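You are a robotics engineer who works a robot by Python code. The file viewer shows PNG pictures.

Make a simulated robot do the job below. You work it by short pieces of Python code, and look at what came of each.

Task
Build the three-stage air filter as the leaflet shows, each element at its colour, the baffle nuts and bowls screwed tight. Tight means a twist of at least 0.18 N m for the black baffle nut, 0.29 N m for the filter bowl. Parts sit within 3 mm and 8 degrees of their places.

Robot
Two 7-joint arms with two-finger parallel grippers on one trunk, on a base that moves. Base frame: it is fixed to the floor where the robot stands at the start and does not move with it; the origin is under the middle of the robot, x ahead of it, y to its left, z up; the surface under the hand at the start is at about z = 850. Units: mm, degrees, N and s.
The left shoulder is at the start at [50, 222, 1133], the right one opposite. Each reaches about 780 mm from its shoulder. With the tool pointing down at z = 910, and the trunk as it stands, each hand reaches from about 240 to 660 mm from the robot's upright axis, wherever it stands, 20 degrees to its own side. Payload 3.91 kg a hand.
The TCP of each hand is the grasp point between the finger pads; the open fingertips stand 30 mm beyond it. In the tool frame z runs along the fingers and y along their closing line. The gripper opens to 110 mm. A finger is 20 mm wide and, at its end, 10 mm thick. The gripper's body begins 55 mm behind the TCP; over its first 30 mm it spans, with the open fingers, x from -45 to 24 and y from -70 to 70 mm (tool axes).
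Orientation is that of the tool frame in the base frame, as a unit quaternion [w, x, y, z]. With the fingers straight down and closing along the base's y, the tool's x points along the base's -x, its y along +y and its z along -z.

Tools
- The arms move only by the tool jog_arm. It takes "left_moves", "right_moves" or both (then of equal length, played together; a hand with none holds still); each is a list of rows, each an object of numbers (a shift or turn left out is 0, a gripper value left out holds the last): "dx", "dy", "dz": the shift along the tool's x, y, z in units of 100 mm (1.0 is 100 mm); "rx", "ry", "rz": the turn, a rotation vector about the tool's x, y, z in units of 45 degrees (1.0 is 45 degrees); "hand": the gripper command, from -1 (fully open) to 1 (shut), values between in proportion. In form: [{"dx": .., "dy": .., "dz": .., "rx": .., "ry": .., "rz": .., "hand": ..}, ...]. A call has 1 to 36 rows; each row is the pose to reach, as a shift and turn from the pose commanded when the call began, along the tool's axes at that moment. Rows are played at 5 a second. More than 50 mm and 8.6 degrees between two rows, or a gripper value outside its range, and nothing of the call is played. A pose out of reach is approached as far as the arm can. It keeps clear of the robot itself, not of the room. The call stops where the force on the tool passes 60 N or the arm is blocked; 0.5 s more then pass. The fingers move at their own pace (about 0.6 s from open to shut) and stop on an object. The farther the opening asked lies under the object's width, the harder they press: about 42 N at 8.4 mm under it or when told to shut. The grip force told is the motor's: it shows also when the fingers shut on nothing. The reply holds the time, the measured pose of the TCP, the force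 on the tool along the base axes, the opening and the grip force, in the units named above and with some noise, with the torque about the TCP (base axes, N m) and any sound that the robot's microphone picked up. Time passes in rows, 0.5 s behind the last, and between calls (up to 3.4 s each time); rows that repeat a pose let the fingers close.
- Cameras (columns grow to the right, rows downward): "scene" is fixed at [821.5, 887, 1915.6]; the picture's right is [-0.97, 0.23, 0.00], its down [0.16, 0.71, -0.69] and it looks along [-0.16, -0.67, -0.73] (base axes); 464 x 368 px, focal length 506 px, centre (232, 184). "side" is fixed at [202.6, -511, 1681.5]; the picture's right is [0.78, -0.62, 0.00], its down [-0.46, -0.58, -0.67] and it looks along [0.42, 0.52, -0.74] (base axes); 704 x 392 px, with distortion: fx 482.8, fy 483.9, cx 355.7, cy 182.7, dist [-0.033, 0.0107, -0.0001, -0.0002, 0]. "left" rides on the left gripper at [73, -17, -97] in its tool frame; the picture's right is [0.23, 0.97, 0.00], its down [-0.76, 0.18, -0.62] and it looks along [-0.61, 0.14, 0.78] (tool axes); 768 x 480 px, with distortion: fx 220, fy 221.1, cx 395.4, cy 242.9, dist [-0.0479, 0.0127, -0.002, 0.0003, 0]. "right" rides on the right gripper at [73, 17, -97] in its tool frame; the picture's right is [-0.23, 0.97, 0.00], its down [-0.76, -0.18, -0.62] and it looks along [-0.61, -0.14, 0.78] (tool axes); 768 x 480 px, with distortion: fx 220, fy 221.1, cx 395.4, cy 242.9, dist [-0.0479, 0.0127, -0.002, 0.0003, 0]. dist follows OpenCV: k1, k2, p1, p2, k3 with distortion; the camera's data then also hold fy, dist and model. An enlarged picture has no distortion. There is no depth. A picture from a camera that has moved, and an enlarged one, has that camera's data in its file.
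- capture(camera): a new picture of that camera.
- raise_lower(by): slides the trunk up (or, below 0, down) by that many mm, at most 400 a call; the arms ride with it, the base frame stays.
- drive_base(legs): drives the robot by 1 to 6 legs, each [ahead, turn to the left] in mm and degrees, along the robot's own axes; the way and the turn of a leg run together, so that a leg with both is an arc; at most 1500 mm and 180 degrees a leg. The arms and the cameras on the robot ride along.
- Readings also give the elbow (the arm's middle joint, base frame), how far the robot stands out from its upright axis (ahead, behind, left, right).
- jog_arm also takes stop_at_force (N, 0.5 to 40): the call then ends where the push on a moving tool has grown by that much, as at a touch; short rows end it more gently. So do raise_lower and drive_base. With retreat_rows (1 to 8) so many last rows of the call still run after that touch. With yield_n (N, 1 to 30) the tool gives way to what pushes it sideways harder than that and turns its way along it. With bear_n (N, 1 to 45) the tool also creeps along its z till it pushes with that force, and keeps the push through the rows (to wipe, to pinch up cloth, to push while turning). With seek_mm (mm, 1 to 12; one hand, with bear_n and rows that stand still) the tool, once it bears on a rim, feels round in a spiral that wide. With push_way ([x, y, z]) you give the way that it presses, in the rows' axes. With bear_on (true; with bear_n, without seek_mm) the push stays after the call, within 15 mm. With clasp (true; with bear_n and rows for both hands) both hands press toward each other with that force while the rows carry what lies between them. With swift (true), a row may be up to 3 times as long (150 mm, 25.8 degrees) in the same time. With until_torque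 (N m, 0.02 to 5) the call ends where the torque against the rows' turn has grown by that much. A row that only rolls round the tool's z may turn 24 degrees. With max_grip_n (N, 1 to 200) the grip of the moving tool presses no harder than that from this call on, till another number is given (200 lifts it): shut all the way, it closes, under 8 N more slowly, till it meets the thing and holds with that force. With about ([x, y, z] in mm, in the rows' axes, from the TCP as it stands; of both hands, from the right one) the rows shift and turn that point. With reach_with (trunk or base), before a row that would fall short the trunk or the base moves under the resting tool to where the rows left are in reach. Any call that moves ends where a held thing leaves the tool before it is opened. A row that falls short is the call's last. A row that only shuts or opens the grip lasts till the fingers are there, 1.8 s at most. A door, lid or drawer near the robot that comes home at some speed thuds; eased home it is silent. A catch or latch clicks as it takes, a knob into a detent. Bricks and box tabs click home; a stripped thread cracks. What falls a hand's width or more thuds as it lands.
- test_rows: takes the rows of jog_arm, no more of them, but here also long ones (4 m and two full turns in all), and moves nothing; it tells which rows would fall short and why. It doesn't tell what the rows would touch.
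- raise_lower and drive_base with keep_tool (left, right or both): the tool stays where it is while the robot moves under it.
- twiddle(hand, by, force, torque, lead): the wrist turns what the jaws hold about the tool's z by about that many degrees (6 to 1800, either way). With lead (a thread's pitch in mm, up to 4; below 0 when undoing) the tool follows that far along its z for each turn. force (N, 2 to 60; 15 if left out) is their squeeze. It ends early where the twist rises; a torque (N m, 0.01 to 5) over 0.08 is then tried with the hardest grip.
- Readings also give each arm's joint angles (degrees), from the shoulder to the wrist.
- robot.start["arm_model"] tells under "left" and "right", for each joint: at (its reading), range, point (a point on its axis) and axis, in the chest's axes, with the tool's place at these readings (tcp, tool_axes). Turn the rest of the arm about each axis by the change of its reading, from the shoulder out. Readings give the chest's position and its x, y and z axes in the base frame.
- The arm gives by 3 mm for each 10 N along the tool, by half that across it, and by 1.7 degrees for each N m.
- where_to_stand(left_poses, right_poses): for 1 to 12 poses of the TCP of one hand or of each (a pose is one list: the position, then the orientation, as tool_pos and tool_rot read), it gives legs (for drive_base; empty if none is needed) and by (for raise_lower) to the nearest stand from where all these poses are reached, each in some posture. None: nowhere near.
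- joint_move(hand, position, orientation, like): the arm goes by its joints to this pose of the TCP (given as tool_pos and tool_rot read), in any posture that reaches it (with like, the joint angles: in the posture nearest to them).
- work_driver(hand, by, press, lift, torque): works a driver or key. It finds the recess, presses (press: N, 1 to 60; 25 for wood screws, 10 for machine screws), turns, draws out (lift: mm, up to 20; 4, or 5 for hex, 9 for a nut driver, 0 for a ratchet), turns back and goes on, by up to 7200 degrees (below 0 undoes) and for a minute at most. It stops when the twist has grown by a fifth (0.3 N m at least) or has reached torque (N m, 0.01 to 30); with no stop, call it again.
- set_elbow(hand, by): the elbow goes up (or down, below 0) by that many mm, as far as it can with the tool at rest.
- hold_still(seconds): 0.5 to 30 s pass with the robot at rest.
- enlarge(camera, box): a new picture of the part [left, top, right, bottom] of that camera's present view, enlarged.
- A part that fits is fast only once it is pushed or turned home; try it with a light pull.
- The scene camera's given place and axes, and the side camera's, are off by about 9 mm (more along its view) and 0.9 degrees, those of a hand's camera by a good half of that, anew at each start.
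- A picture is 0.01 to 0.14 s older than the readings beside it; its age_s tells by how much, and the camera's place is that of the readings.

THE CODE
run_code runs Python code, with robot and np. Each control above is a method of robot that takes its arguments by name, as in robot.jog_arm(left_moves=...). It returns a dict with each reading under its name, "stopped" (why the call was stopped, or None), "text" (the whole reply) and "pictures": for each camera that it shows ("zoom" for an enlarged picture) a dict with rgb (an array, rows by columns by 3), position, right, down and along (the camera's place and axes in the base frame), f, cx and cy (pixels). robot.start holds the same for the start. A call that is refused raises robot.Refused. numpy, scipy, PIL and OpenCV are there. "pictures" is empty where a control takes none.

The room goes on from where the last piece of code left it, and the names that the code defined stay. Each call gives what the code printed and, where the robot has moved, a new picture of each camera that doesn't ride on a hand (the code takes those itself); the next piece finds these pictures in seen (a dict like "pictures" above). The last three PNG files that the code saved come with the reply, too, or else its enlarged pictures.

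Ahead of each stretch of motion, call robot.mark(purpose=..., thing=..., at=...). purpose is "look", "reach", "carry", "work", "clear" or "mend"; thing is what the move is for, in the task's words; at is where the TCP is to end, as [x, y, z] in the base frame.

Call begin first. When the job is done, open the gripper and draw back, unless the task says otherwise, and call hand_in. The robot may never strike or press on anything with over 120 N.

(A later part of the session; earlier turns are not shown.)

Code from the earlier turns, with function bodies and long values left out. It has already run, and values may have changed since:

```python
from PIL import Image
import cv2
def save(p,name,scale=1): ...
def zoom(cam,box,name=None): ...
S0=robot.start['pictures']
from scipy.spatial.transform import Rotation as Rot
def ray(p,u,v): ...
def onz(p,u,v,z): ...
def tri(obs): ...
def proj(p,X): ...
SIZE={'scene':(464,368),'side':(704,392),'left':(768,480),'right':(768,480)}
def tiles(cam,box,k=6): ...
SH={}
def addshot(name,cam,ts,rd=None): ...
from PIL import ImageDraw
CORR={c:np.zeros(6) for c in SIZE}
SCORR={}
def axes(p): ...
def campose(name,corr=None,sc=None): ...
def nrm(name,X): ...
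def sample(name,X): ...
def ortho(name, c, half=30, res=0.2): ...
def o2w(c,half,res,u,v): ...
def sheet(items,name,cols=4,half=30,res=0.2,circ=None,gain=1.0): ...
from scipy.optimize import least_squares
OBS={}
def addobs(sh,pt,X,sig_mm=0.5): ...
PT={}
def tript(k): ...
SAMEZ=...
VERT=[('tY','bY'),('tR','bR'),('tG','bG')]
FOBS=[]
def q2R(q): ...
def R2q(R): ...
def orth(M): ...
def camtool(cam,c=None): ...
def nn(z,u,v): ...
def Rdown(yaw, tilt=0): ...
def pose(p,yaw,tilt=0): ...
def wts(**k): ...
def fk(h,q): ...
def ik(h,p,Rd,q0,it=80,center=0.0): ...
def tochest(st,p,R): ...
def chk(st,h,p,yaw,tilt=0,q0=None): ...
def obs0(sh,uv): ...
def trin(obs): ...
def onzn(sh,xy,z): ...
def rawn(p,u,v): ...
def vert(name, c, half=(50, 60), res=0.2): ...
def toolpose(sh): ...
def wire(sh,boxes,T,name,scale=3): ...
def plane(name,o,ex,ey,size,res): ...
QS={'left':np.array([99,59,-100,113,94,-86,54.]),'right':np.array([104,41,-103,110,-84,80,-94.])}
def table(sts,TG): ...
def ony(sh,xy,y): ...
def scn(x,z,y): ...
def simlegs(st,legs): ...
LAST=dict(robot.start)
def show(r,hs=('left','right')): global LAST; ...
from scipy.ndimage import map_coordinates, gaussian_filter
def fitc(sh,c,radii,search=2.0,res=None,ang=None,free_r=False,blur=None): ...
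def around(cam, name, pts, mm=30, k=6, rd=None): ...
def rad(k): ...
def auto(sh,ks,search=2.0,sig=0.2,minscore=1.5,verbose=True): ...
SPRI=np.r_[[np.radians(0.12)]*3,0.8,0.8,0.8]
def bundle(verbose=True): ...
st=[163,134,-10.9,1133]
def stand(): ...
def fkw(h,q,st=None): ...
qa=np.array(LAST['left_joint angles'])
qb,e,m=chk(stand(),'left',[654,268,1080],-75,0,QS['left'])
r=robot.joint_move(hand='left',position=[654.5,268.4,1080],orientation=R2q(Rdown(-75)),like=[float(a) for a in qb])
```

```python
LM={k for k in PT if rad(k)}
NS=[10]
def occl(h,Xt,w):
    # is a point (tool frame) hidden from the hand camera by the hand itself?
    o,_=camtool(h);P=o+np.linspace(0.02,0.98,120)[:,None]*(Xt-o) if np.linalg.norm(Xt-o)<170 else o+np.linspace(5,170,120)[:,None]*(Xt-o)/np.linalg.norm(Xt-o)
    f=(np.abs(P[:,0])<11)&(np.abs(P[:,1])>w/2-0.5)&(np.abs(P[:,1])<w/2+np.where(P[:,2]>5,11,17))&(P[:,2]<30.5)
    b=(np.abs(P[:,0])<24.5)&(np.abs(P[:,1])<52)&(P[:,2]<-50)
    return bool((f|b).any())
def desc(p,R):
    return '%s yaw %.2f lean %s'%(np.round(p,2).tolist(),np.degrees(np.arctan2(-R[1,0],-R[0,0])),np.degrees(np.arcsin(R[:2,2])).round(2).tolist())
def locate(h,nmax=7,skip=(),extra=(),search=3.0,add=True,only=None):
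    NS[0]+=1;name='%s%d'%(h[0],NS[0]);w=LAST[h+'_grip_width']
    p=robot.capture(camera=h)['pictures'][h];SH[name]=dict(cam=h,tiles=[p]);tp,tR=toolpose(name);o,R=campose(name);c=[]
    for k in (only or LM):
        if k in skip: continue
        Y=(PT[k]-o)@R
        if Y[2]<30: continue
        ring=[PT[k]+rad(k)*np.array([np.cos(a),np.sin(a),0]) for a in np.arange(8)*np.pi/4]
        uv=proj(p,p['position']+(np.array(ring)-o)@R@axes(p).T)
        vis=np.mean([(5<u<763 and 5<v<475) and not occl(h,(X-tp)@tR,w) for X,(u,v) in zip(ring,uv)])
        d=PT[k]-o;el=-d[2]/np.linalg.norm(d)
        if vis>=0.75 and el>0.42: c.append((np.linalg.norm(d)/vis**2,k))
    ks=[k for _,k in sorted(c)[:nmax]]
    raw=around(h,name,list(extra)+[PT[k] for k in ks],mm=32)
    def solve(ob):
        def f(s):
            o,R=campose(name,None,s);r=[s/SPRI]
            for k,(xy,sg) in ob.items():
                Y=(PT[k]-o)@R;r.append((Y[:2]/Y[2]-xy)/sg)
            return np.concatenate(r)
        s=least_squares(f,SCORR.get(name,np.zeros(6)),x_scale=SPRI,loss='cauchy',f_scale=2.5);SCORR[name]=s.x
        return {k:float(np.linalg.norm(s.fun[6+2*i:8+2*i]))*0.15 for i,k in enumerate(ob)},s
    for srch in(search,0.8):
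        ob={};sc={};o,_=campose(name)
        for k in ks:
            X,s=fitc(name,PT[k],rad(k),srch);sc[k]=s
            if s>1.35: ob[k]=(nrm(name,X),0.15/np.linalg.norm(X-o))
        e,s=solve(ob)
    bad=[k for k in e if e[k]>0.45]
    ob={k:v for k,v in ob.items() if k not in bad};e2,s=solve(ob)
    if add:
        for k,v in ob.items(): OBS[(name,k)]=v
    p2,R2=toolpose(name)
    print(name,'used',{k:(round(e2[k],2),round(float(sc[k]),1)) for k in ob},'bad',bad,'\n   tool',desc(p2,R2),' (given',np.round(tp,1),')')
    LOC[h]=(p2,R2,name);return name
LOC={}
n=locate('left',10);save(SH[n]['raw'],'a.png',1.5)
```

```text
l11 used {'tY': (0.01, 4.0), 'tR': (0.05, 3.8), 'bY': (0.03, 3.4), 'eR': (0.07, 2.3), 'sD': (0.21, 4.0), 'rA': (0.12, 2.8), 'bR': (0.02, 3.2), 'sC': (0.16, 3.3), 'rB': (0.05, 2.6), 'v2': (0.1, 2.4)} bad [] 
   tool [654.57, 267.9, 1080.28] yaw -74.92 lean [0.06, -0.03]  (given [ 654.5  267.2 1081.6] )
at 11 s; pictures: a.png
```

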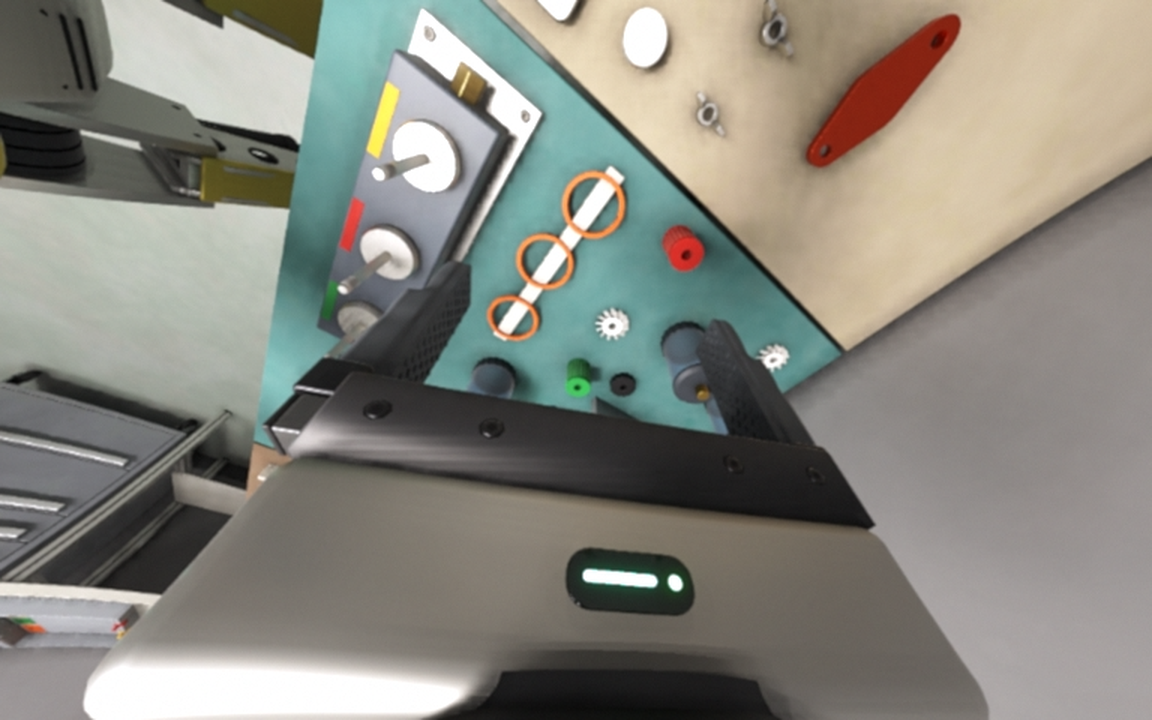

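```python
from scipy.spatial.transform import Slerp
CP={'left':[np.array([654.5,268.4,1080.]),Rdown(-75),110.],'right':[np.array([530.4,-32.2,1231.9]),Rdown(-10.9),110.]}
def curve(pts,rads):
    # polyline with rounded corners; gives dense points and the corner number as a parameter
    pts=[np.array(p,float) for p in pts];out=[pts[0]];par=[0.0];cur=pts[0];cp=0.0
    def line(a,b,pa,pb):
        for s in np.linspace(0,1,40)[1:]: out.append(a+(b-a)*s);par.append(pa+(pb-pa)*s)
    for i in range(1,len(pts)-1):
        a,b,c=pts[i-1],pts[i],pts[i+1];la,lc=np.linalg.norm(b-a),np.linalg.norm(c-b)
        ra=min(rads[i],la*(0.5 if i>1 else 0.95));rc=min(rads[i],lc*(0.5 if i<len(pts)-2 else 0.95))
        fa,fc=(ra/la if la>1e-6 else 0),(rc/lc if lc>1e-6 else 0)
        A=b+(a-b)*fa;C=b+(c-b)*fc;line(cur,A,cp,i-fa)
        for s in np.linspace(0,1,30)[1:]:
            out.append((1-s)**2*A+2*s*(1-s)*b+s*s*C);par.append((1-s)**2*(i-fa)+2*s*(1-s)*i+s*s*(i+fc))
        cur=C;cp=i+fc
    line(cur,pts[-1],cp,len(pts)-1)
    return np.array(out),np.array(par)
def W(p,R=None,w=None,r=30): return dict(p=np.array(p,float),R=R,w=w,r=r)
def plan(h,wps,v=42,om=7.8,n=None,start=None,ease=0.22):
    p0,R0,w0=start or CP[h];P=[p0];Rs=[R0];Ws=[w0];rads=[0]
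    for k in wps:
        P.append(k['p']);Rs.append(Rs[-1] if k['R'] is None else k['R']);Ws.append(Ws[-1] if k['w'] is None else k['w']);rads.append(k['r'])
    X,par=curve(P,rads);par=np.clip(par,0,len(P)-1);sl=Slerp(np.arange(len(P)),Rot.from_matrix(Rs));Q=sl(par)
    ds=np.maximum(np.linalg.norm(np.diff(X,axis=0),axis=1)/v,np.degrees((Q[:-1].inv()*Q[1:]).magnitude())/om)+1e-9
    S=np.r_[0,np.cumsum(ds)];N=n or max(2,int(np.ceil(S[-1]/(1-ease))))
    t=np.linspace(0,1,401);vel=np.minimum(1,np.minimum(t,1-t)/ease+0.03);c=np.r_[0,np.cumsum((vel[1:]+vel[:-1])/2)];c/=c[-1]
    s=np.interp(np.arange(1,N+1)/N,t,c)*S[-1]
    out=[]
    for si in s:
        pr=float(np.interp(si,S,par));out.append([np.array([np.interp(si,S,X[:,k]) for k in range(3)]),sl(pr).as_matrix(),float(np.interp(pr,np.arange(len(P)),Ws))])
    return out
def torows(h,poses):
    p0,R0,_=CP[h];rows=[]
    for p,R,w in poses:
        d=R0.T@(p-p0)/100;rv=np.degrees(Rot.from_matrix(R0.T@R).as_rotvec())/45
        rows.append(dict(dx=float(d[0]),dy=float(d[1]),dz=float(d[2]),rx=float(rv[0]),ry=float(rv[1]),rz=float(rv[2]),hand=float(np.clip(1-w/55,-1,1))))
    return rows
def hold(poses,w,n=1): return [[poses[-1][0],poses[-1][1],w] for _ in range(n)]
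def pad(mv):
    N=max(len(v) for v in mv.values());return {h:v+[v[-1]]*(N-len(v)) for h,v in mv.items()}
def test(**mv):
    mv=pad(mv);r=robot.test_rows(**{h+'_moves':torows(h,v) for h,v in mv.items()});print('test:',r['text'].replace('\n',' | '));return r
def go(left=None,right=None,**kw):
    mv=pad({h:v for h,v in(('left',left),('right',right)) if v})
    r=robot.jog_arm(**{h+'_moves':torows(h,v) for h,v in mv.items()},**kw)
    for h,v in mv.items():
        CP[h]=[v[-1][0].copy(),v[-1][1].copy(),v[-1][2]]
        err=np.linalg.norm(np.array(r[h+'_tool_pos'])-CP[h][0])
        if r['stopped'] or err>4:
            print('!! %s ended %.1f mm from its aim'%(h,err));CP[h][0]=np.array(r[h+'_tool_pos']);CP[h][1]=q2R(r[h+'_tool_rot'])
    show(r,list(mv));return r
for p,y in(([407,-196,1000],20),([407,-196,881],20),([496,71,1010],20),([496,71,940],20)): print(chk(stand(),'right',p,y,0,QS['right']))
xy=PT['rA'][:2]
L=plan('left',[W([*xy,930],w=70),W([*xy,884.4])],v=32)
Rr=plan('right',[W([420,-190,1120],Rdown(20),r=80),W([406.9,-195.7,1040],w=60)])
print(len(L),len(Rr));test(left=L,right=Rr)
```

```text
(array([ 101.3,   77.5,  -88.2,  134.4,  -79.2,   97.4, -153.2]), np.float64(0.00037134115798142007), 9.586294069824788)
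(array([  79.5,   77.4,  -93.4,  134.3, -101.2,   81.9, -153.1]), np.float64(0.00147762568930017), 9.735973051331257)
(array([ 109.4,   16.2,  -96.1,  109.5,  -72.6,   83.5, -119.6]), np.float64(4.775483787702885e-05), 31.50618664174344)
(array([ 100.2,   15.6, -100.3,  111. ,  -83.4,   79.6, -116.9]), np.float64(6.042331276898211e-06), 32.968428295704825)
8 10
test: every row is in reach
at 11 s; pictures: scene, side
```

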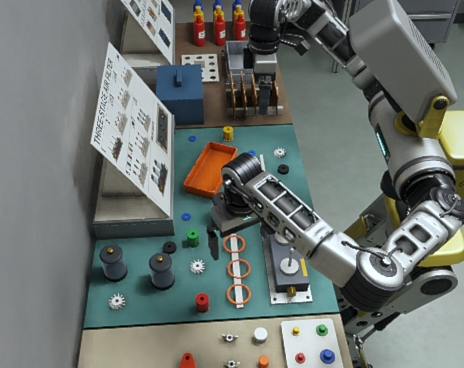

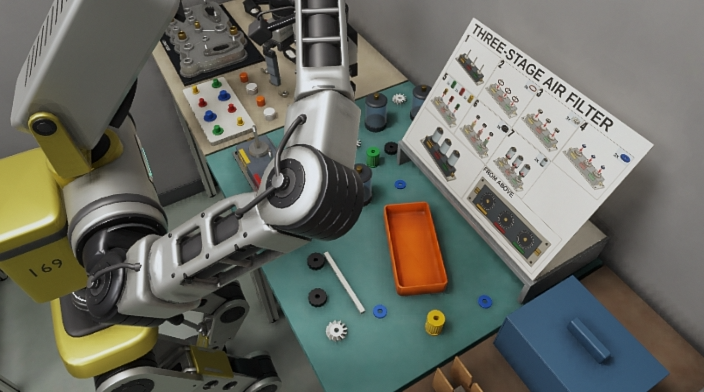

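```python
Rr=plan('right',[W([420,-190,1120],Rdown(-45),r=80),W([406.9,-195.7,1040],w=60)])
L=plan('left',[W([*xy,930],w=70),W([*xy,884.4])],n=len(Rr))
test(left=L,right=Rr)
robot.mark(purpose='reach',thing='O-ring',at=[654.5,268.4,884.4])
r=go(L,Rr)
n=locate('left',6);save(SH[n]['raw'],'a.png',1.5)
n2=locate('right',8);save(SH[n2]['raw'],'b.png',1.5)
```

```text
test: every row is in reach
t 13.6 stopped: None | base [162.9, 134.3, -10.9] chest [163.1, 133.6, 1134.4]
  left [655.3, 266.7, 882.9] yaw -75.1 lean [0.1 0.1] F [-0.9, 0.4, 0.2] M [0.01, 0.02, 0.01] w 70.4 g 0.0 q [91, 48, -103, 98, 89, -78, -13]
  right [407.3, -196.2, 1039.4] yaw -45.0 lean [0.1 0.2] F [-0.3, -0.2, 0.1] M [-0.01, 0.0, -0.04] w 60.0 g 0.1 q [126, 76, -106, 132, -71, 98, -89]
  > left joints allow a turn about the tool's z of: [150.0, -180.0]
  > right joints allow a turn about the tool's z of: [260.0, -80.0]
l12 used {'sD': (0.21, 3.3), 'rA': (0.19, 2.5), 'bY': (0.05, 2.1)} bad [] 
   tool [655.88, 266.79, 883.11] yaw -75.05 lean [-0.03, 0.08]  (given [655.6 266.8 884.3] )
r13 used {'n1': (0.05, 2.7), 'v1': (0.05, 2.4), 'n2': (0.12, 1.9), 'eY': (0.03, 2.7), 'sB': (0.14, 2.8), 'w3': (0.04, 2.5)} bad [] 
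   tool [406.62, -195.14, 1039.3] yaw -45.04 lean [0.03, 0.09]  (given [ 406.3 -195.4 1038.4] )
at 14 s; pictures: scene, side, a.png, b.png
```

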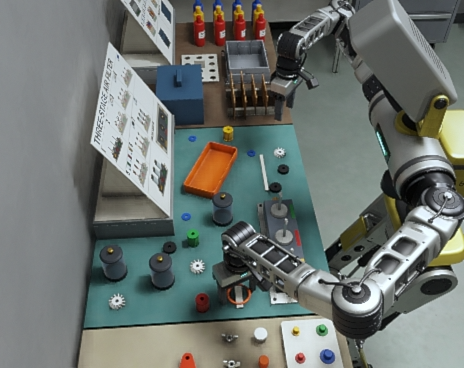

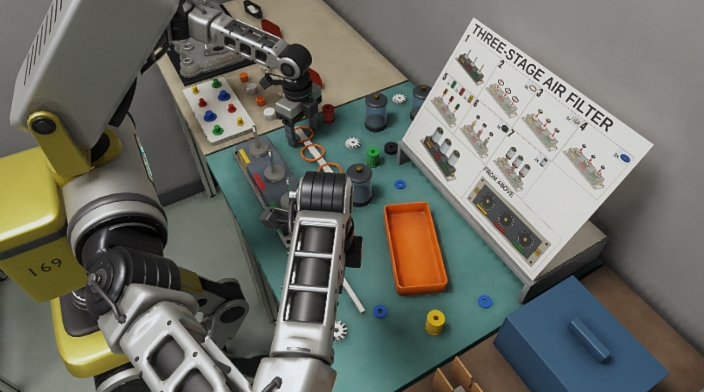

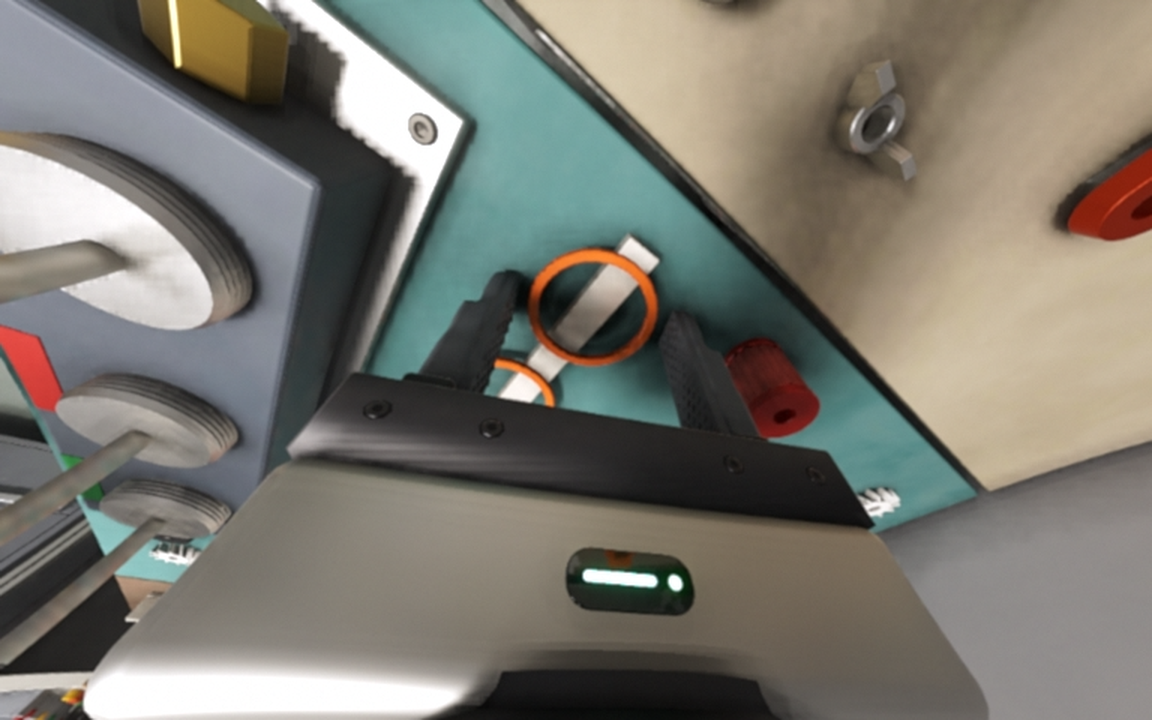

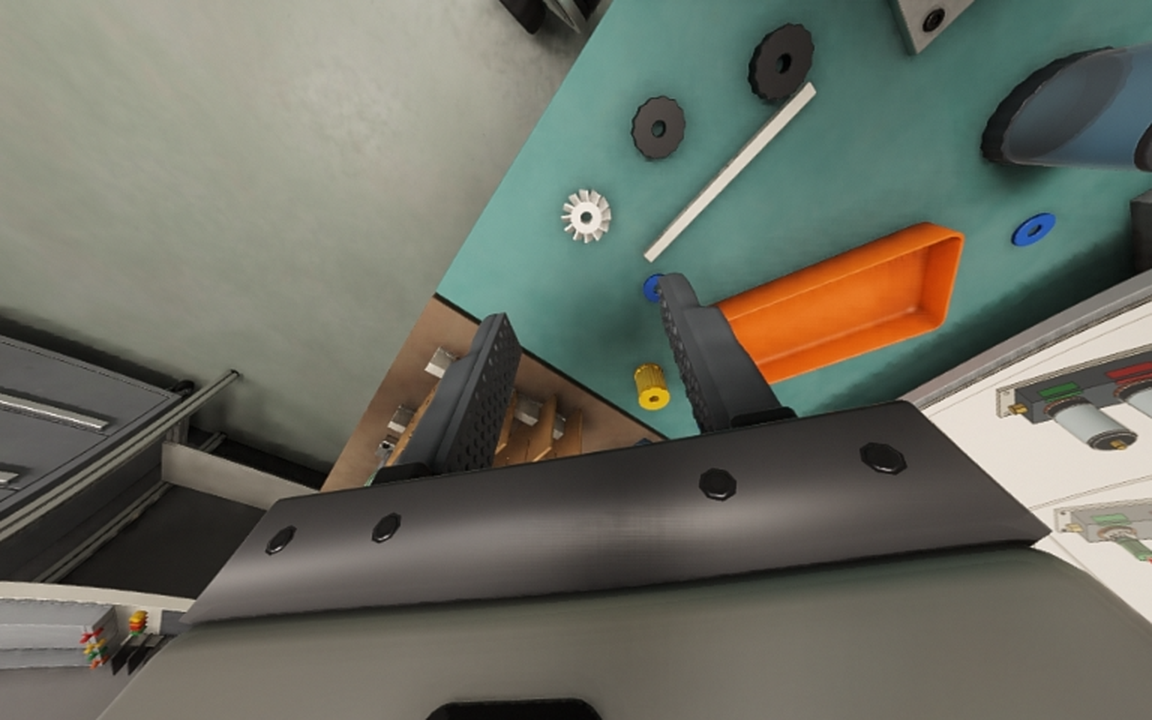

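```python
def sync(h,rot=False):
    CP[h][0]=LOC[h][0].copy()
    if rot: CP[h][1]=LOC[h][1].copy()
sync('left');sync('right')
L=[[np.r_[xy,884.4],Rdown(-75),64.]]
L+=hold(L,0.,1)
robot.mark(purpose='reach',thing='O-ring',at=[654.5,268.4,884.4])
r=go(L,max_grip_n=14)
LM.discard('rA')
n=locate('left',6,extra=[PT['rA']])
X,s=fitc(n,PT['rA'],28.35,2.5);print(X,s,(X-LOC['left'][0])@LOC['left'][1])
sheet([(n,PT['rA'],'ring',[28.35])],'a.png',cols=1,half=45,res=0.12)
```

```text
t 15.2 stopped: None | base [162.9, 134.3, -10.9] chest [162.4, 134.4, 1134.9]
  left [653.0, 267.9, 884.6] yaw -75.1 lean [0.1 0.1] F [0.0, 0.4, 0.4] M [0.02, 0.02, -0.04] w 56.2 g 11.1 q [92, 48, -104, 99, 90, -77, -13]
  > left joints allow a turn about the tool's z of: [150.0, -180.0]
l14 used {'sD': (0.03, 3.4), 'bY': (0.01, 2.4)} bad [] 
   tool [653.59, 269.52, 885.21] yaw -75.02 lean [0.05, 0.12]  (given [652.5 268.9 885.5] )
[654.4 267.2 859.2] 2.135242906031682 [-2.5  0.1 26. ]
at 15 s; pictures: scene, side, a.png
```

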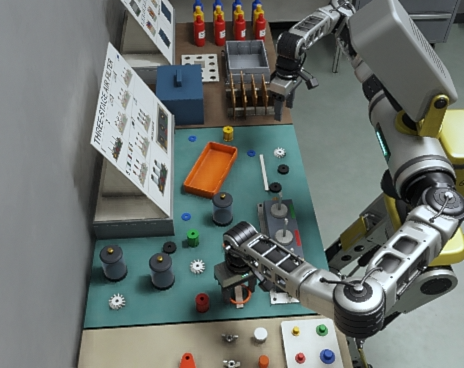

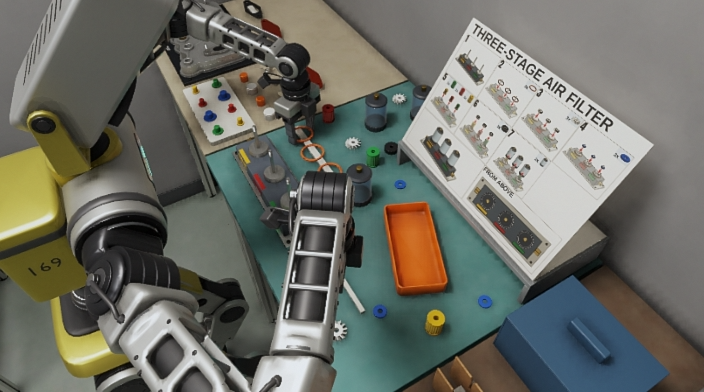

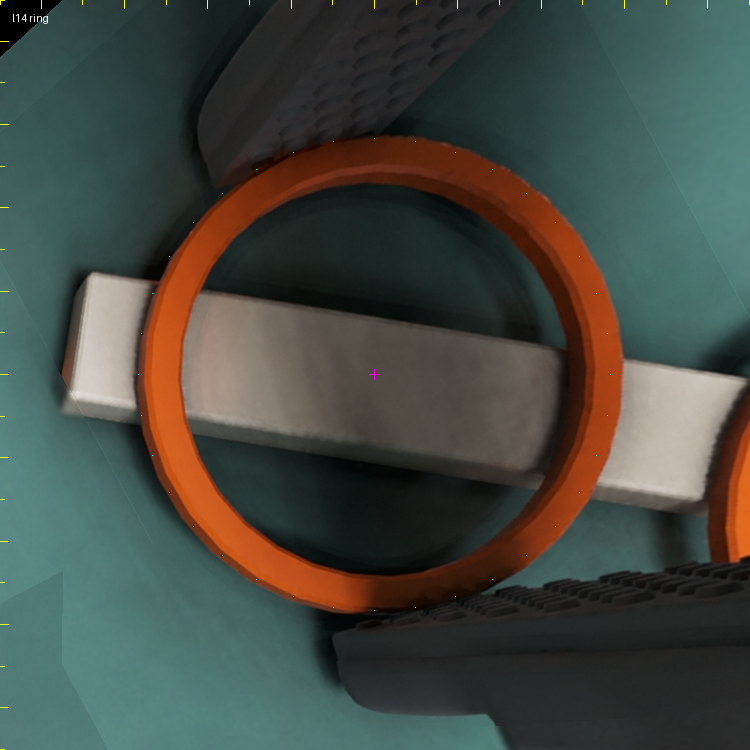

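```python
n=locate('left',6,extra=[PT['rA']],add=False)
X,s=fitc(n,PT['rA'],28.35,2.5);print(X,s,(X-LOC['left'][0])@LOC['left'][1])
n2=locate('right',8,add=False)
print(SH[n]['raw']['age_s'],SH[n2]['raw']['age_s'])
```

```text
l15 used {'sD': (0.03, 3.3), 'bY': (0.01, 2.4)} bad [] 
   tool [653.57, 269.48, 885.19] yaw -75.02 lean [0.05, 0.12]  (given [652.5 268.9 885.5] )
[654.3 267.2 859.2] 2.1921631145802136 [-2.4  0.1 26. ]
r16 used {'n1': (0.04, 2.7), 'v1': (0.09, 2.4), 'n2': (0.13, 2.0), 'eY': (0.13, 2.6), 'sB': (0.11, 2.8), 'w3': (0.01, 2.5)} bad [] 
   tool [407.73, -195.09, 1039.29] yaw -45.01 lean [0.09, 0.05]  (given [ 407.9 -194.2 1039. ] )
0.026 0.047
at 15 s; pictures: 233_zoom.png, 234_zoom.png, 235_zoom.png
```

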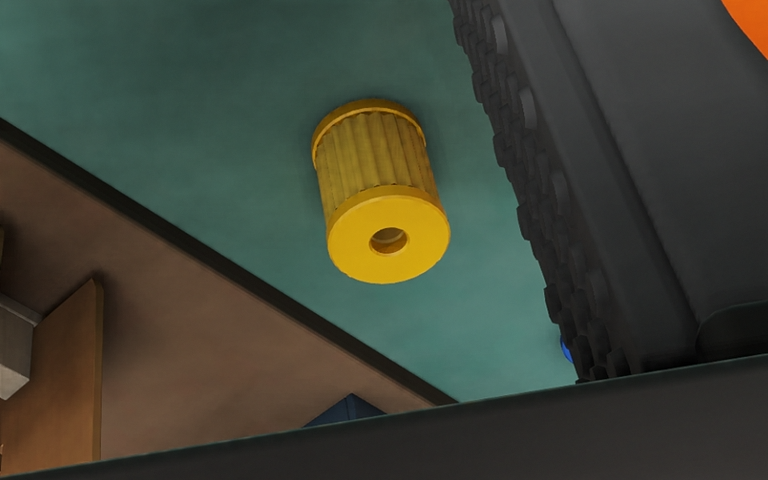

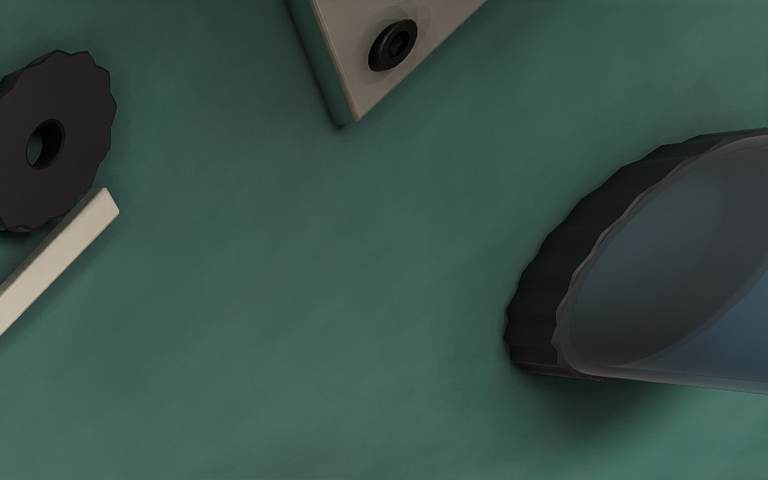

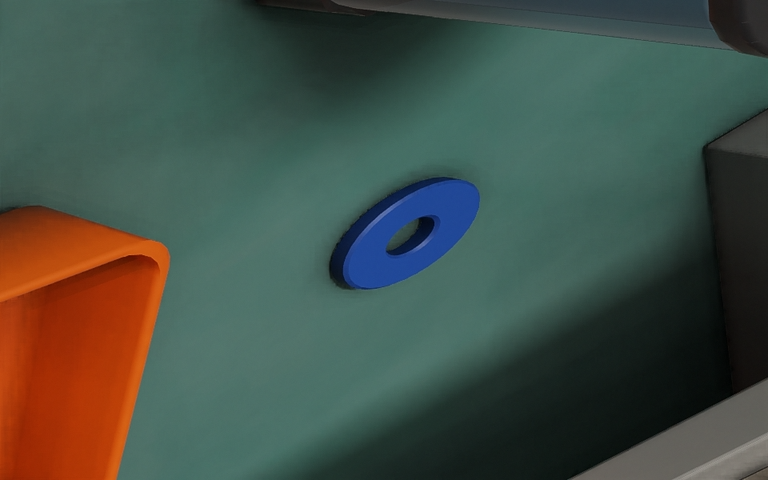

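```python
def sync(h,g=1.0,rot=False):
    CP[h][0]=CP[h][0]+g*(LOC[h][0]-CP[h][0])
    if rot: CP[h][1]=LOC[h][1].copy()
sync('left',0.7);sync('right',0.5)
HELD={'left':np.array([-2.4,0.1,26.])}
def tcpfor(h,xy,z,R): 
    o=R@HELD[h];return np.array([xy[0]-o[0],xy[1]-o[1],z])
def blank():
    Image.new('RGB',(8,8)).save('a.png')
R=Rdown(-75);p=tcpfor('left',PT['bY'],944,R);c=CP['left'][0]
L=plan('left',[W([c[0],c[1],1026],r=70),W([p[0],p[1],1026],r=38),W(p)],v=38)
print(len(L));test(left=L)
robot.mark(purpose='carry',thing='O-ring',at=[float(p[0]),float(p[1]),926.5])
r=go(L)
def heldfit(h,n,radius,search=2.5,z=None):
    tp,tR,_=LOC[h];c=tp+tR@HELD[h]
    X,s=fitc(n,c,radius,search);o=(X-tp)@tR;print('held at',X.round(2).tolist(),'score %.1f'%s,'in tool',o.round(2).tolist());return X,o
n=locate('left',6,extra=[CP['left'][0]-[0,0,28]])
X,o=heldfit('left',n,28.35)
save(SH[n]['raw'],'a.png',1.5);sheet([(n,X,'ring',[28.35]),(n,PT['bY'],'boss',[21.75])],'b.png',cols=2,half=45,res=0.14)
```

```text
11
test: every row is in reach
t 17.8 stopped: None | base [162.9, 134.3, -10.9] chest [163.2, 134.8, 1131.4]
  left [523.2, 249.8, 945.2] yaw -75.1 lean [0.1 0.1] F [-1.0, -0.6, -0.1] M [-0.04, -0.02, -0.02] w 56.2 g 11.3 q [102, 54, -102, 130, 94, -84, 10]
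  > left joints allow a turn about the tool's z of: [180.0, -160.0]
l17 used {'bY': (0.07, 1.7), 'sC': (0.04, 4.7), 'sD': (0.01, 2.9), 'eR': (0.01, 2.6)} bad [] 
   tool [523.4, 250.2, 945.51] yaw -74.97 lean [0.0, 0.12]  (given [523.1 250.1 945.9] )
held at [524.26, 248.11, 919.5] score 2.1 in tool [-2.3, 0.28, 26.0]
at 18 s; pictures: scene, side, a.png, b.png
```

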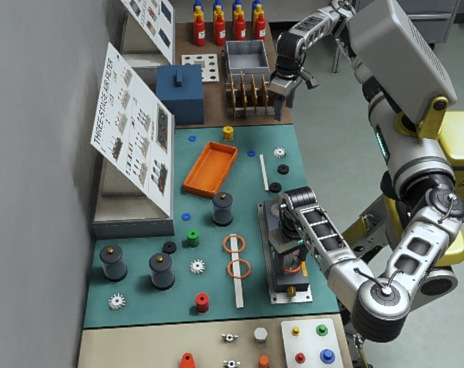

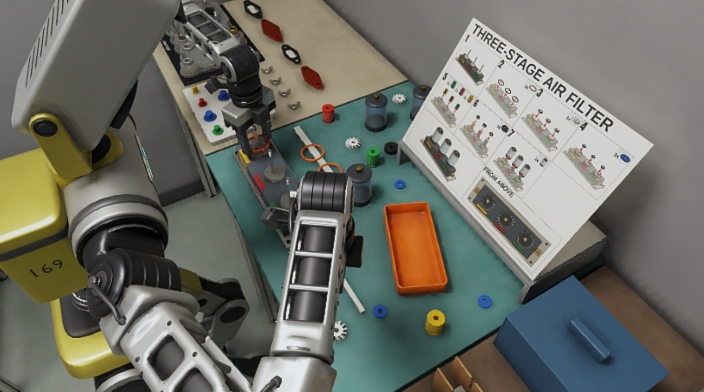

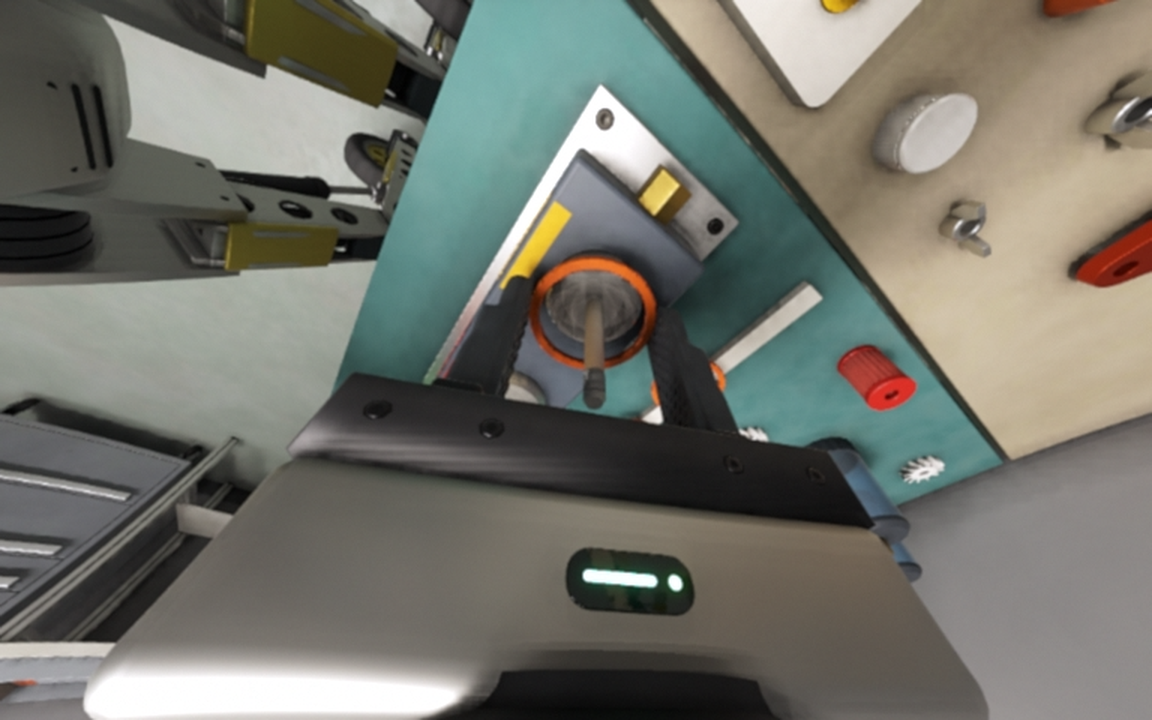

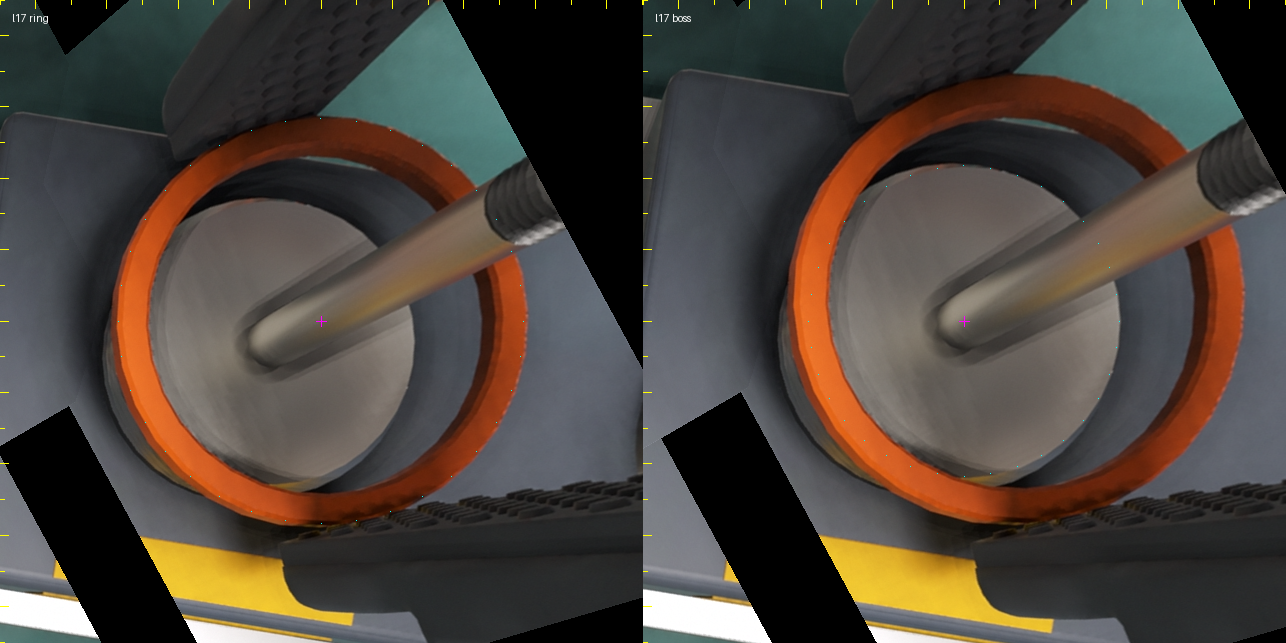

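```python
HELD['left']=o;sync('left',0.7)
p=tcpfor('left',PT['bY'],925.3,R)
L=plan('left',[W([p[0],p[1],940],r=2),W(p)],v=5)
robot.mark(purpose='carry',thing='O-ring',at=p.tolist())
r=go(L,stop_at_force=4)
n=locate('left',6,extra=[CP['left'][0]-[0,0,28]],add=False)
X,o=heldfit('left',n,28.35)
sheet([(n,X,'ring',[28.35]),(n,PT['bY'],'boss',[21.75])],'b.png',cols=2,half=45,res=0.14)
```

```text
!! left ended 2.7 mm from its aim
t 19.6 stopped: stopped in row 6 (left hand): the force on the tool changed by as much as was asked; the commanded pose now lies on the row's line, as far along as the tool got | base [162.9, 134.2, -10.9] chest [163.2, 134.5, 1131.3]
  left [523.7, 251.1, 928.0] yaw -75.1 lean [ 0.2 -0.1] F [-0.1, -2.6, 0.2] M [-0.03, 0.01, 0.02] w 56.2 g 11.2 q [99, 55, -103, 130, 91, -82, 10]
  > left joints allow a turn about the tool's z of: [180.0, -160.0]
  > stopped in row 6 (left hand): the force on the tool changed by as much as was asked; the commanded pose now lies on the row's line, as far along as the tool got
l18 used {'bY': (0.11, 2.5), 'sC': (0.04, 4.7), 'sD': (0.03, 2.9), 'eR': (0.01, 2.5)} bad [] 
   tool [523.82, 251.47, 928.99] yaw -74.99 lean [0.04, -0.05]  (given [523.  249.8 929.8] )
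held at [523.92, 250.62, 902.99] score 2.0 in tool [-0.82, -0.13, 26.0]
at 20 s; pictures: scene, side, b.png
```

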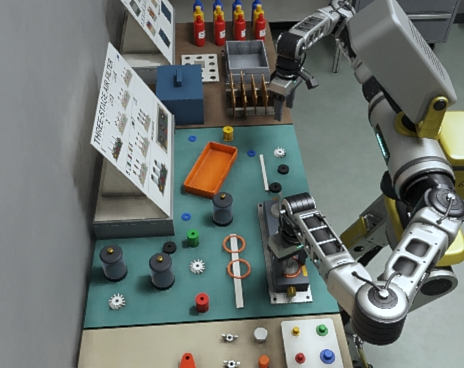

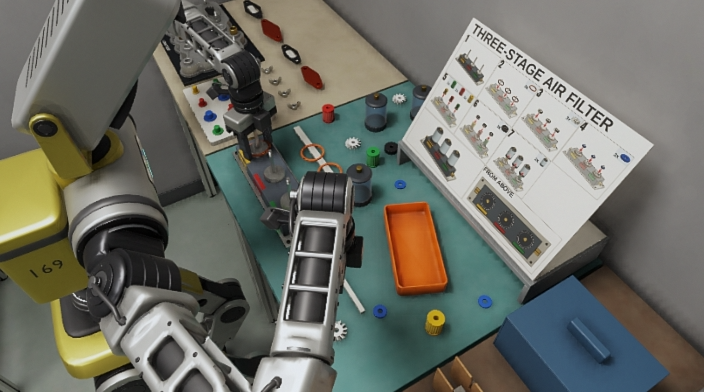

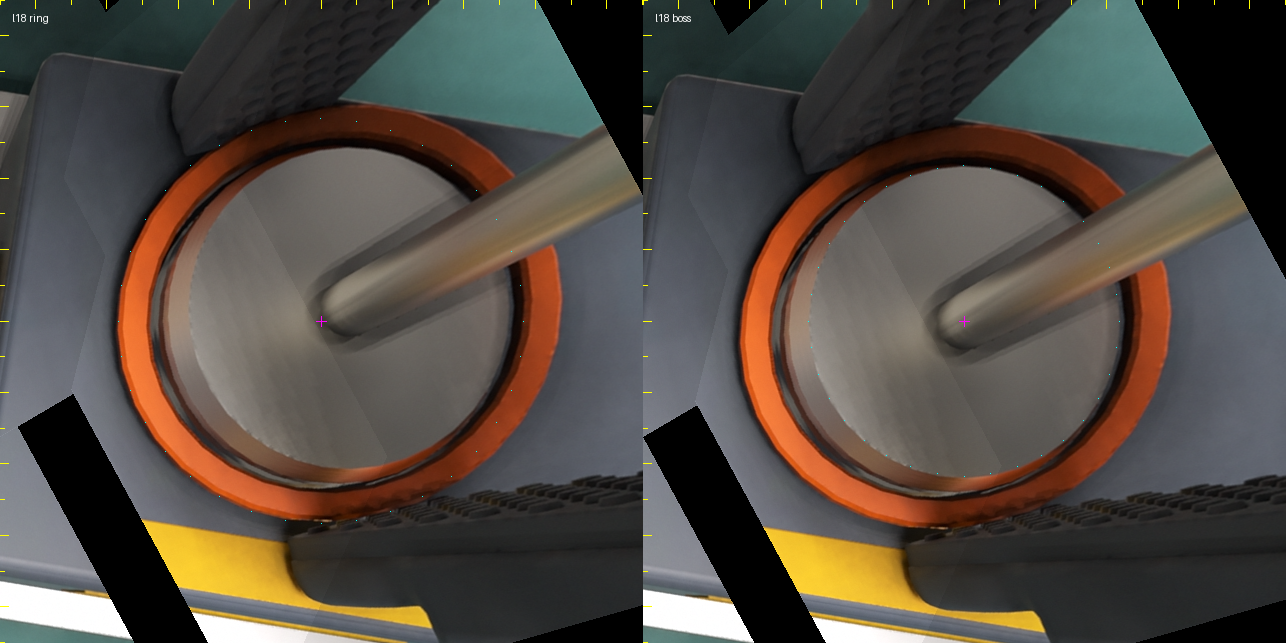

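```python
sync('left');CP['left'][1]=R
c=CP['left'][0];p=np.array([c[0]+0.3,c[1]-1.7,926.0])
L=plan('left',[W([p[0],p[1],c[2]-0.5],r=0.5),W(p)],v=1.5)
robot.mark(purpose='carry',thing='O-ring',at=p.tolist())
r=go(L,stop_at_force=7)
n=locate('left',6,extra=[CP['left'][0]-[0,0,28]],add=False)
sheet([(n,np.r_[PT['bY'][:2],900.6],'ring',[28.35,24.2]),(n,PT['bY'],'boss',[21.75])],'b.png',cols=2,half=45,res=0.14)
```

```text
t 20.6 stopped: None | base [162.9, 134.3, -10.9] chest [163.0, 134.7, 1131.5]
  left [523.8, 250.7, 928.1] yaw -75.0 lean [ 0.1 -0.1] F [0.5, -0.1, 4.5] M [0.0, 0.11, 0.0] w 56.2 g 11.2 q [99, 54, -103, 130, 90, -82, 10]
  > left joints allow a turn about the tool's z of: [180.0, -160.0]
l19 used {'bY': (0.1, 2.7), 'sC': (0.06, 4.7), 'sD': (0.05, 2.8), 'eR': (0.04, 2.5)} bad [] 
   tool [523.93, 251.25, 928.33] yaw -74.97 lean [0.01, -0.04]  (given [525.  250.4 928.6] )
at 21 s; pictures: scene, side, b.png
```

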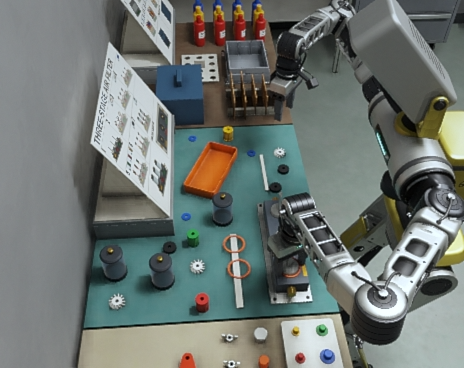

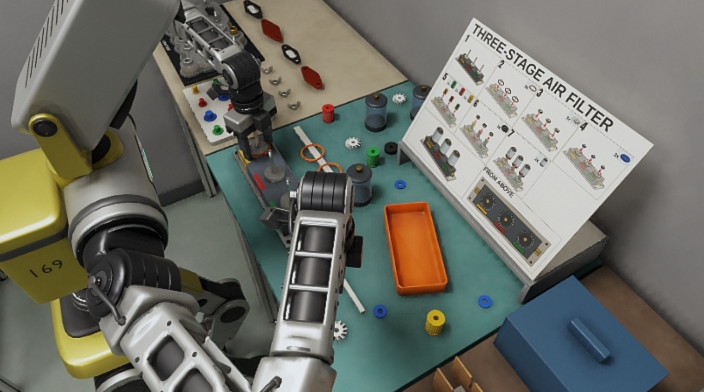

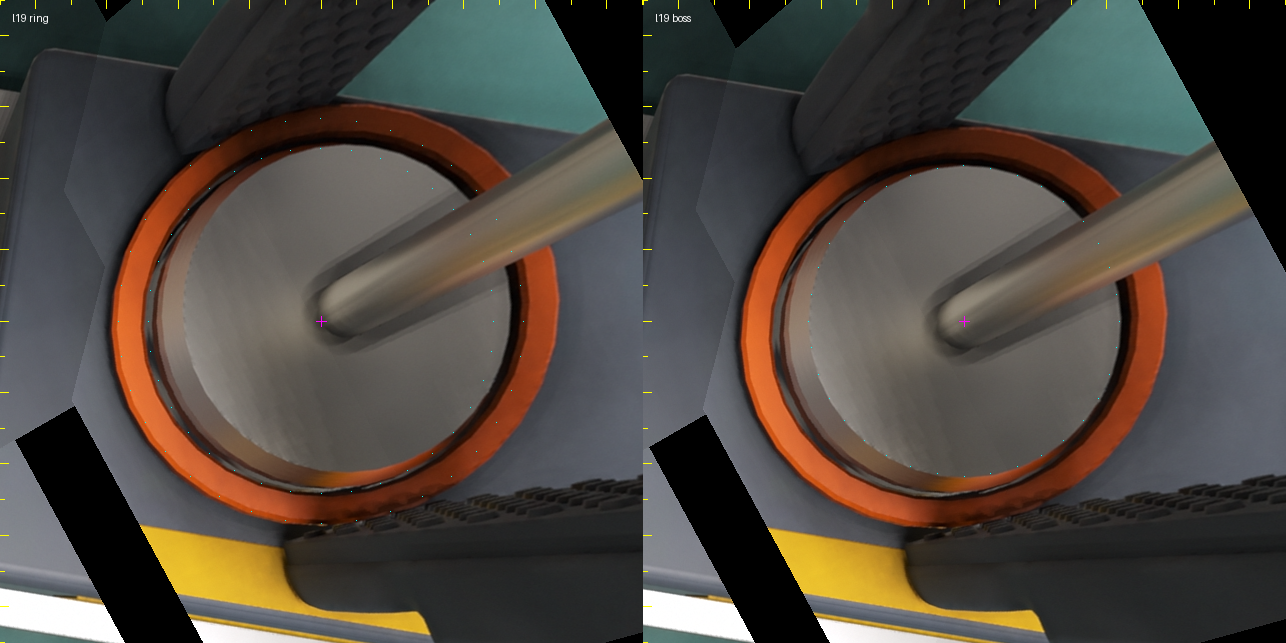

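```python
def closeup(cam,X,px=None):
    W_,H_=SIZE[cam];sh={'scene':'sc0','side':'sd0'}[cam];o,R_=campose(sh);Y=(np.array(X,float)-o)@R_
    p=S0[cam];u,v=proj(p,p['position']+axes(p)@Y)[0];w=px or W_/6;hh=w*H_/W_
    NS[0]+=1;name='%s%d'%('sc' if cam=='scene' else 'sd',NS[0])
    x=min(max(u-w/2,0),W_-w);y=min(max(v-hh/2,0),H_-hh)
    addshot(name,cam,[zoom(cam,[int(x),int(y),int(x+w),int(y+hh)])]);return name
def crop(sh,X,mm,size=700,gamma=0.8):
    t=SH[sh]['tiles'];o,R_=campose(sh);d=np.array(X,float)-o;dist=np.linalg.norm(d);d/=dist
    rt=np.cross(d,[0,0,1.]);rt/=np.linalg.norm(rt);dn=np.cross(d,rt);g=(np.arange(size)+0.5)/size*2*mm-mm
    a=sample(sh,np.array(X,float)+g[None,:,None]*rt+g[:,None,None]*dn);return Image.fromarray((255*(a/255.)**gamma).astype(np.uint8))
def views(X,mm=45,name='a.png',more=()):
    ns=[closeup('scene',X),closeup('side',X)]+list(more);sz=700 if len(ns)<3 else 520
    S=Image.new('RGB',(sz*len(ns),sz))
    for i,k in enumerate(ns): S.paste(crop(k,X,mm,sz),(sz*i,0))
    S.save(name);return ns
ns=views(PT['bY'],45)
def fitring(sh,c0,radii,fixz=None):
    # 3D pose of a ring or disc face from its edges
    res=0.14;half=max(radii)+12;n_=int(round(2*half/res));half=n_*res/2
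    im=np.sqrt(ortho(sh,c0,half,res).astype(np.float32)+8);s=0.25/res
    G=np.sqrt(sum(gaussian_filter(im[...,k],s,order=o)**2 for k in range(3) for o in((0,1),(1,0))))/res
    o,_=campose(sh);a=np.radians(np.arange(0,360,2))
    def pts(x):
        Rr=Rot.from_rotvec([np.radians(x[3]),np.radians(x[4]),0]).as_matrix()
        P=np.concatenate([x[:3]+(np.c_[r*np.cos(a),r*np.sin(a),0*a])@Rr.T for r in radii]);P=o+(P-o)*((c0[2]-o[2])/(P[:,2]-o[2]))[:,None]
        return (c0[1]-P[:,1]+half)/res-0.5,(c0[0]-P[:,0]+half)/res-0.5
    def sc(x):
        u,v=pts(x);return -np.sqrt(cv2.remap(G,u.astype(np.float32)[None],v.astype(np.float32)[None],cv2.INTER_LINEAR)+0.02).mean()
    from scipy.optimize import differential_evolution
    b=[(c0[0]-3,c0[0]+3),(c0[1]-3,c0[1]+3),(c0[2]-5,c0[2]+5),(-14,14),(-14,14)]
    r=differential_evolution(sc,b,seed=1,maxiter=120,popsize=20,tol=1e-4)
    I=Image.fromarray(ortho(sh,c0,half,res));d=ImageDraw.Draw(I)
    for u,v in zip(*pts(r.x)): d.point((u,v),fill='cyan')
    return r.x,-r.fun,I
x,s,I=fitring(n,np.r_[PT['bY'][:2],903],[28.35,24.2]);print(x,s);I.save('b.png')
```

```text
[524.6 249.9 903.5  -9.7  -1.3] 2.312127113342285
at 21 s; pictures: a.png, b.png
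```

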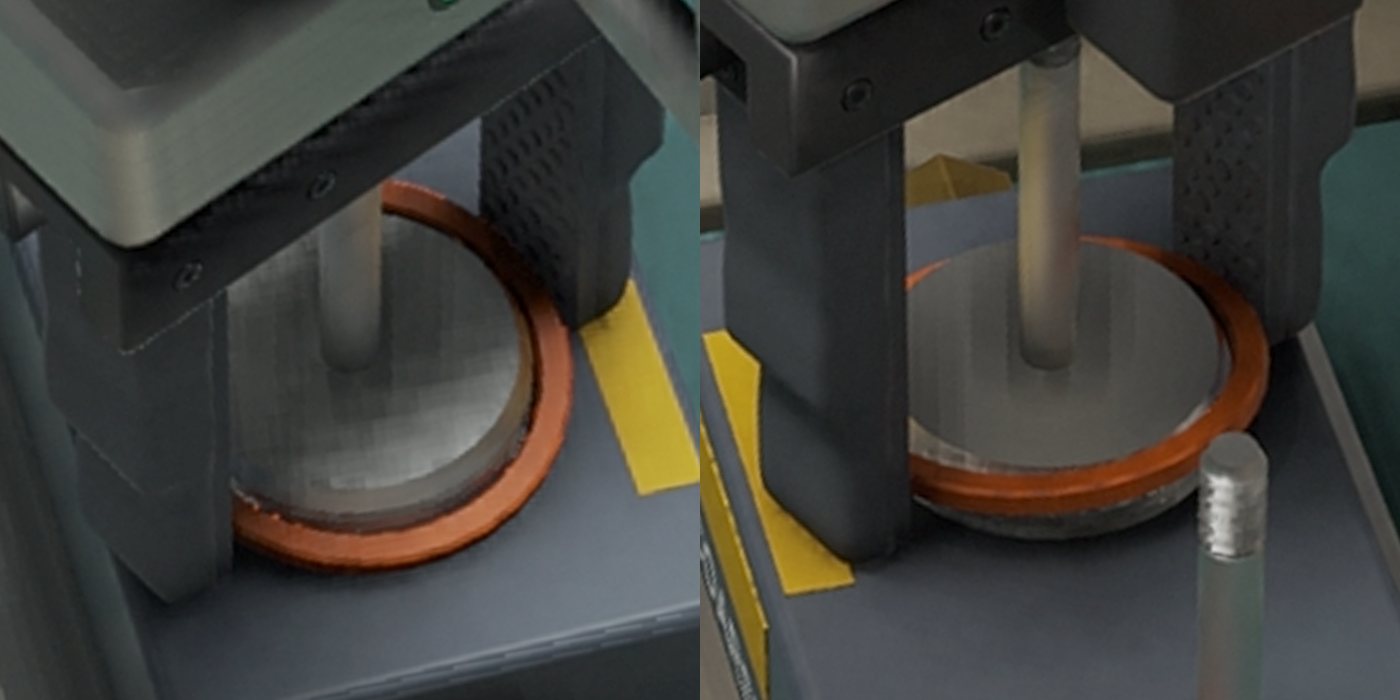

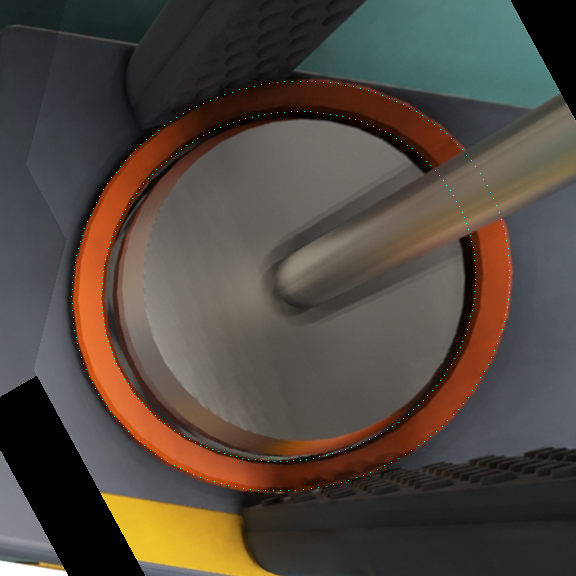

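```python
c=CP['left'][0];p=c+[0.2,-1.3,1.2]
L=[[p,R,0.],[p,R,0.],[p,R,68.]]
robot.mark(purpose='carry',thing='O-ring',at=[524.1,250,928])
r=go(L)
n=locate('left',6,extra=[CP['left'][0]-[0,0,28]],add=False)
x,s,I=fitring(n,np.r_[PT['bY'][:2],901],[28.35,24.2]);print(x,s);I.save('b.png')
ns=views(PT['bY'],45)
```

```text
!! left ended 4.2 mm from its aim
t 21.5 stopped: None | base [162.9, 134.3, -10.9] chest [162.9, 134.8, 1131.4]
  left [525.0, 252.3, 928.7] yaw -75.0 lean [ 0.1 -0.1] F [-0.4, 1.9, 5.8] M [-0.01, 0.04, 0.01] w 68.0 g 0.1 q [99, 54, -103, 130, 91, -82, 10]
  > left joints allow a turn about the tool's z of: [180.0, -160.0]
l22 used {'bY': (0.09, 2.3), 'sC': (0.03, 4.7), 'sD': (0.02, 2.9), 'eR': (0.03, 2.5)} bad [] 
   tool [524.7, 251.13, 928.24] yaw -74.95 lean [-0.03, 0.02]  (given [524.6 251.3 928.9] )
[524.9 248.6 900.5  -6.7  -2.8] 2.215681791305542
at 22 s; pictures: scene, side, b.png, a.png
```

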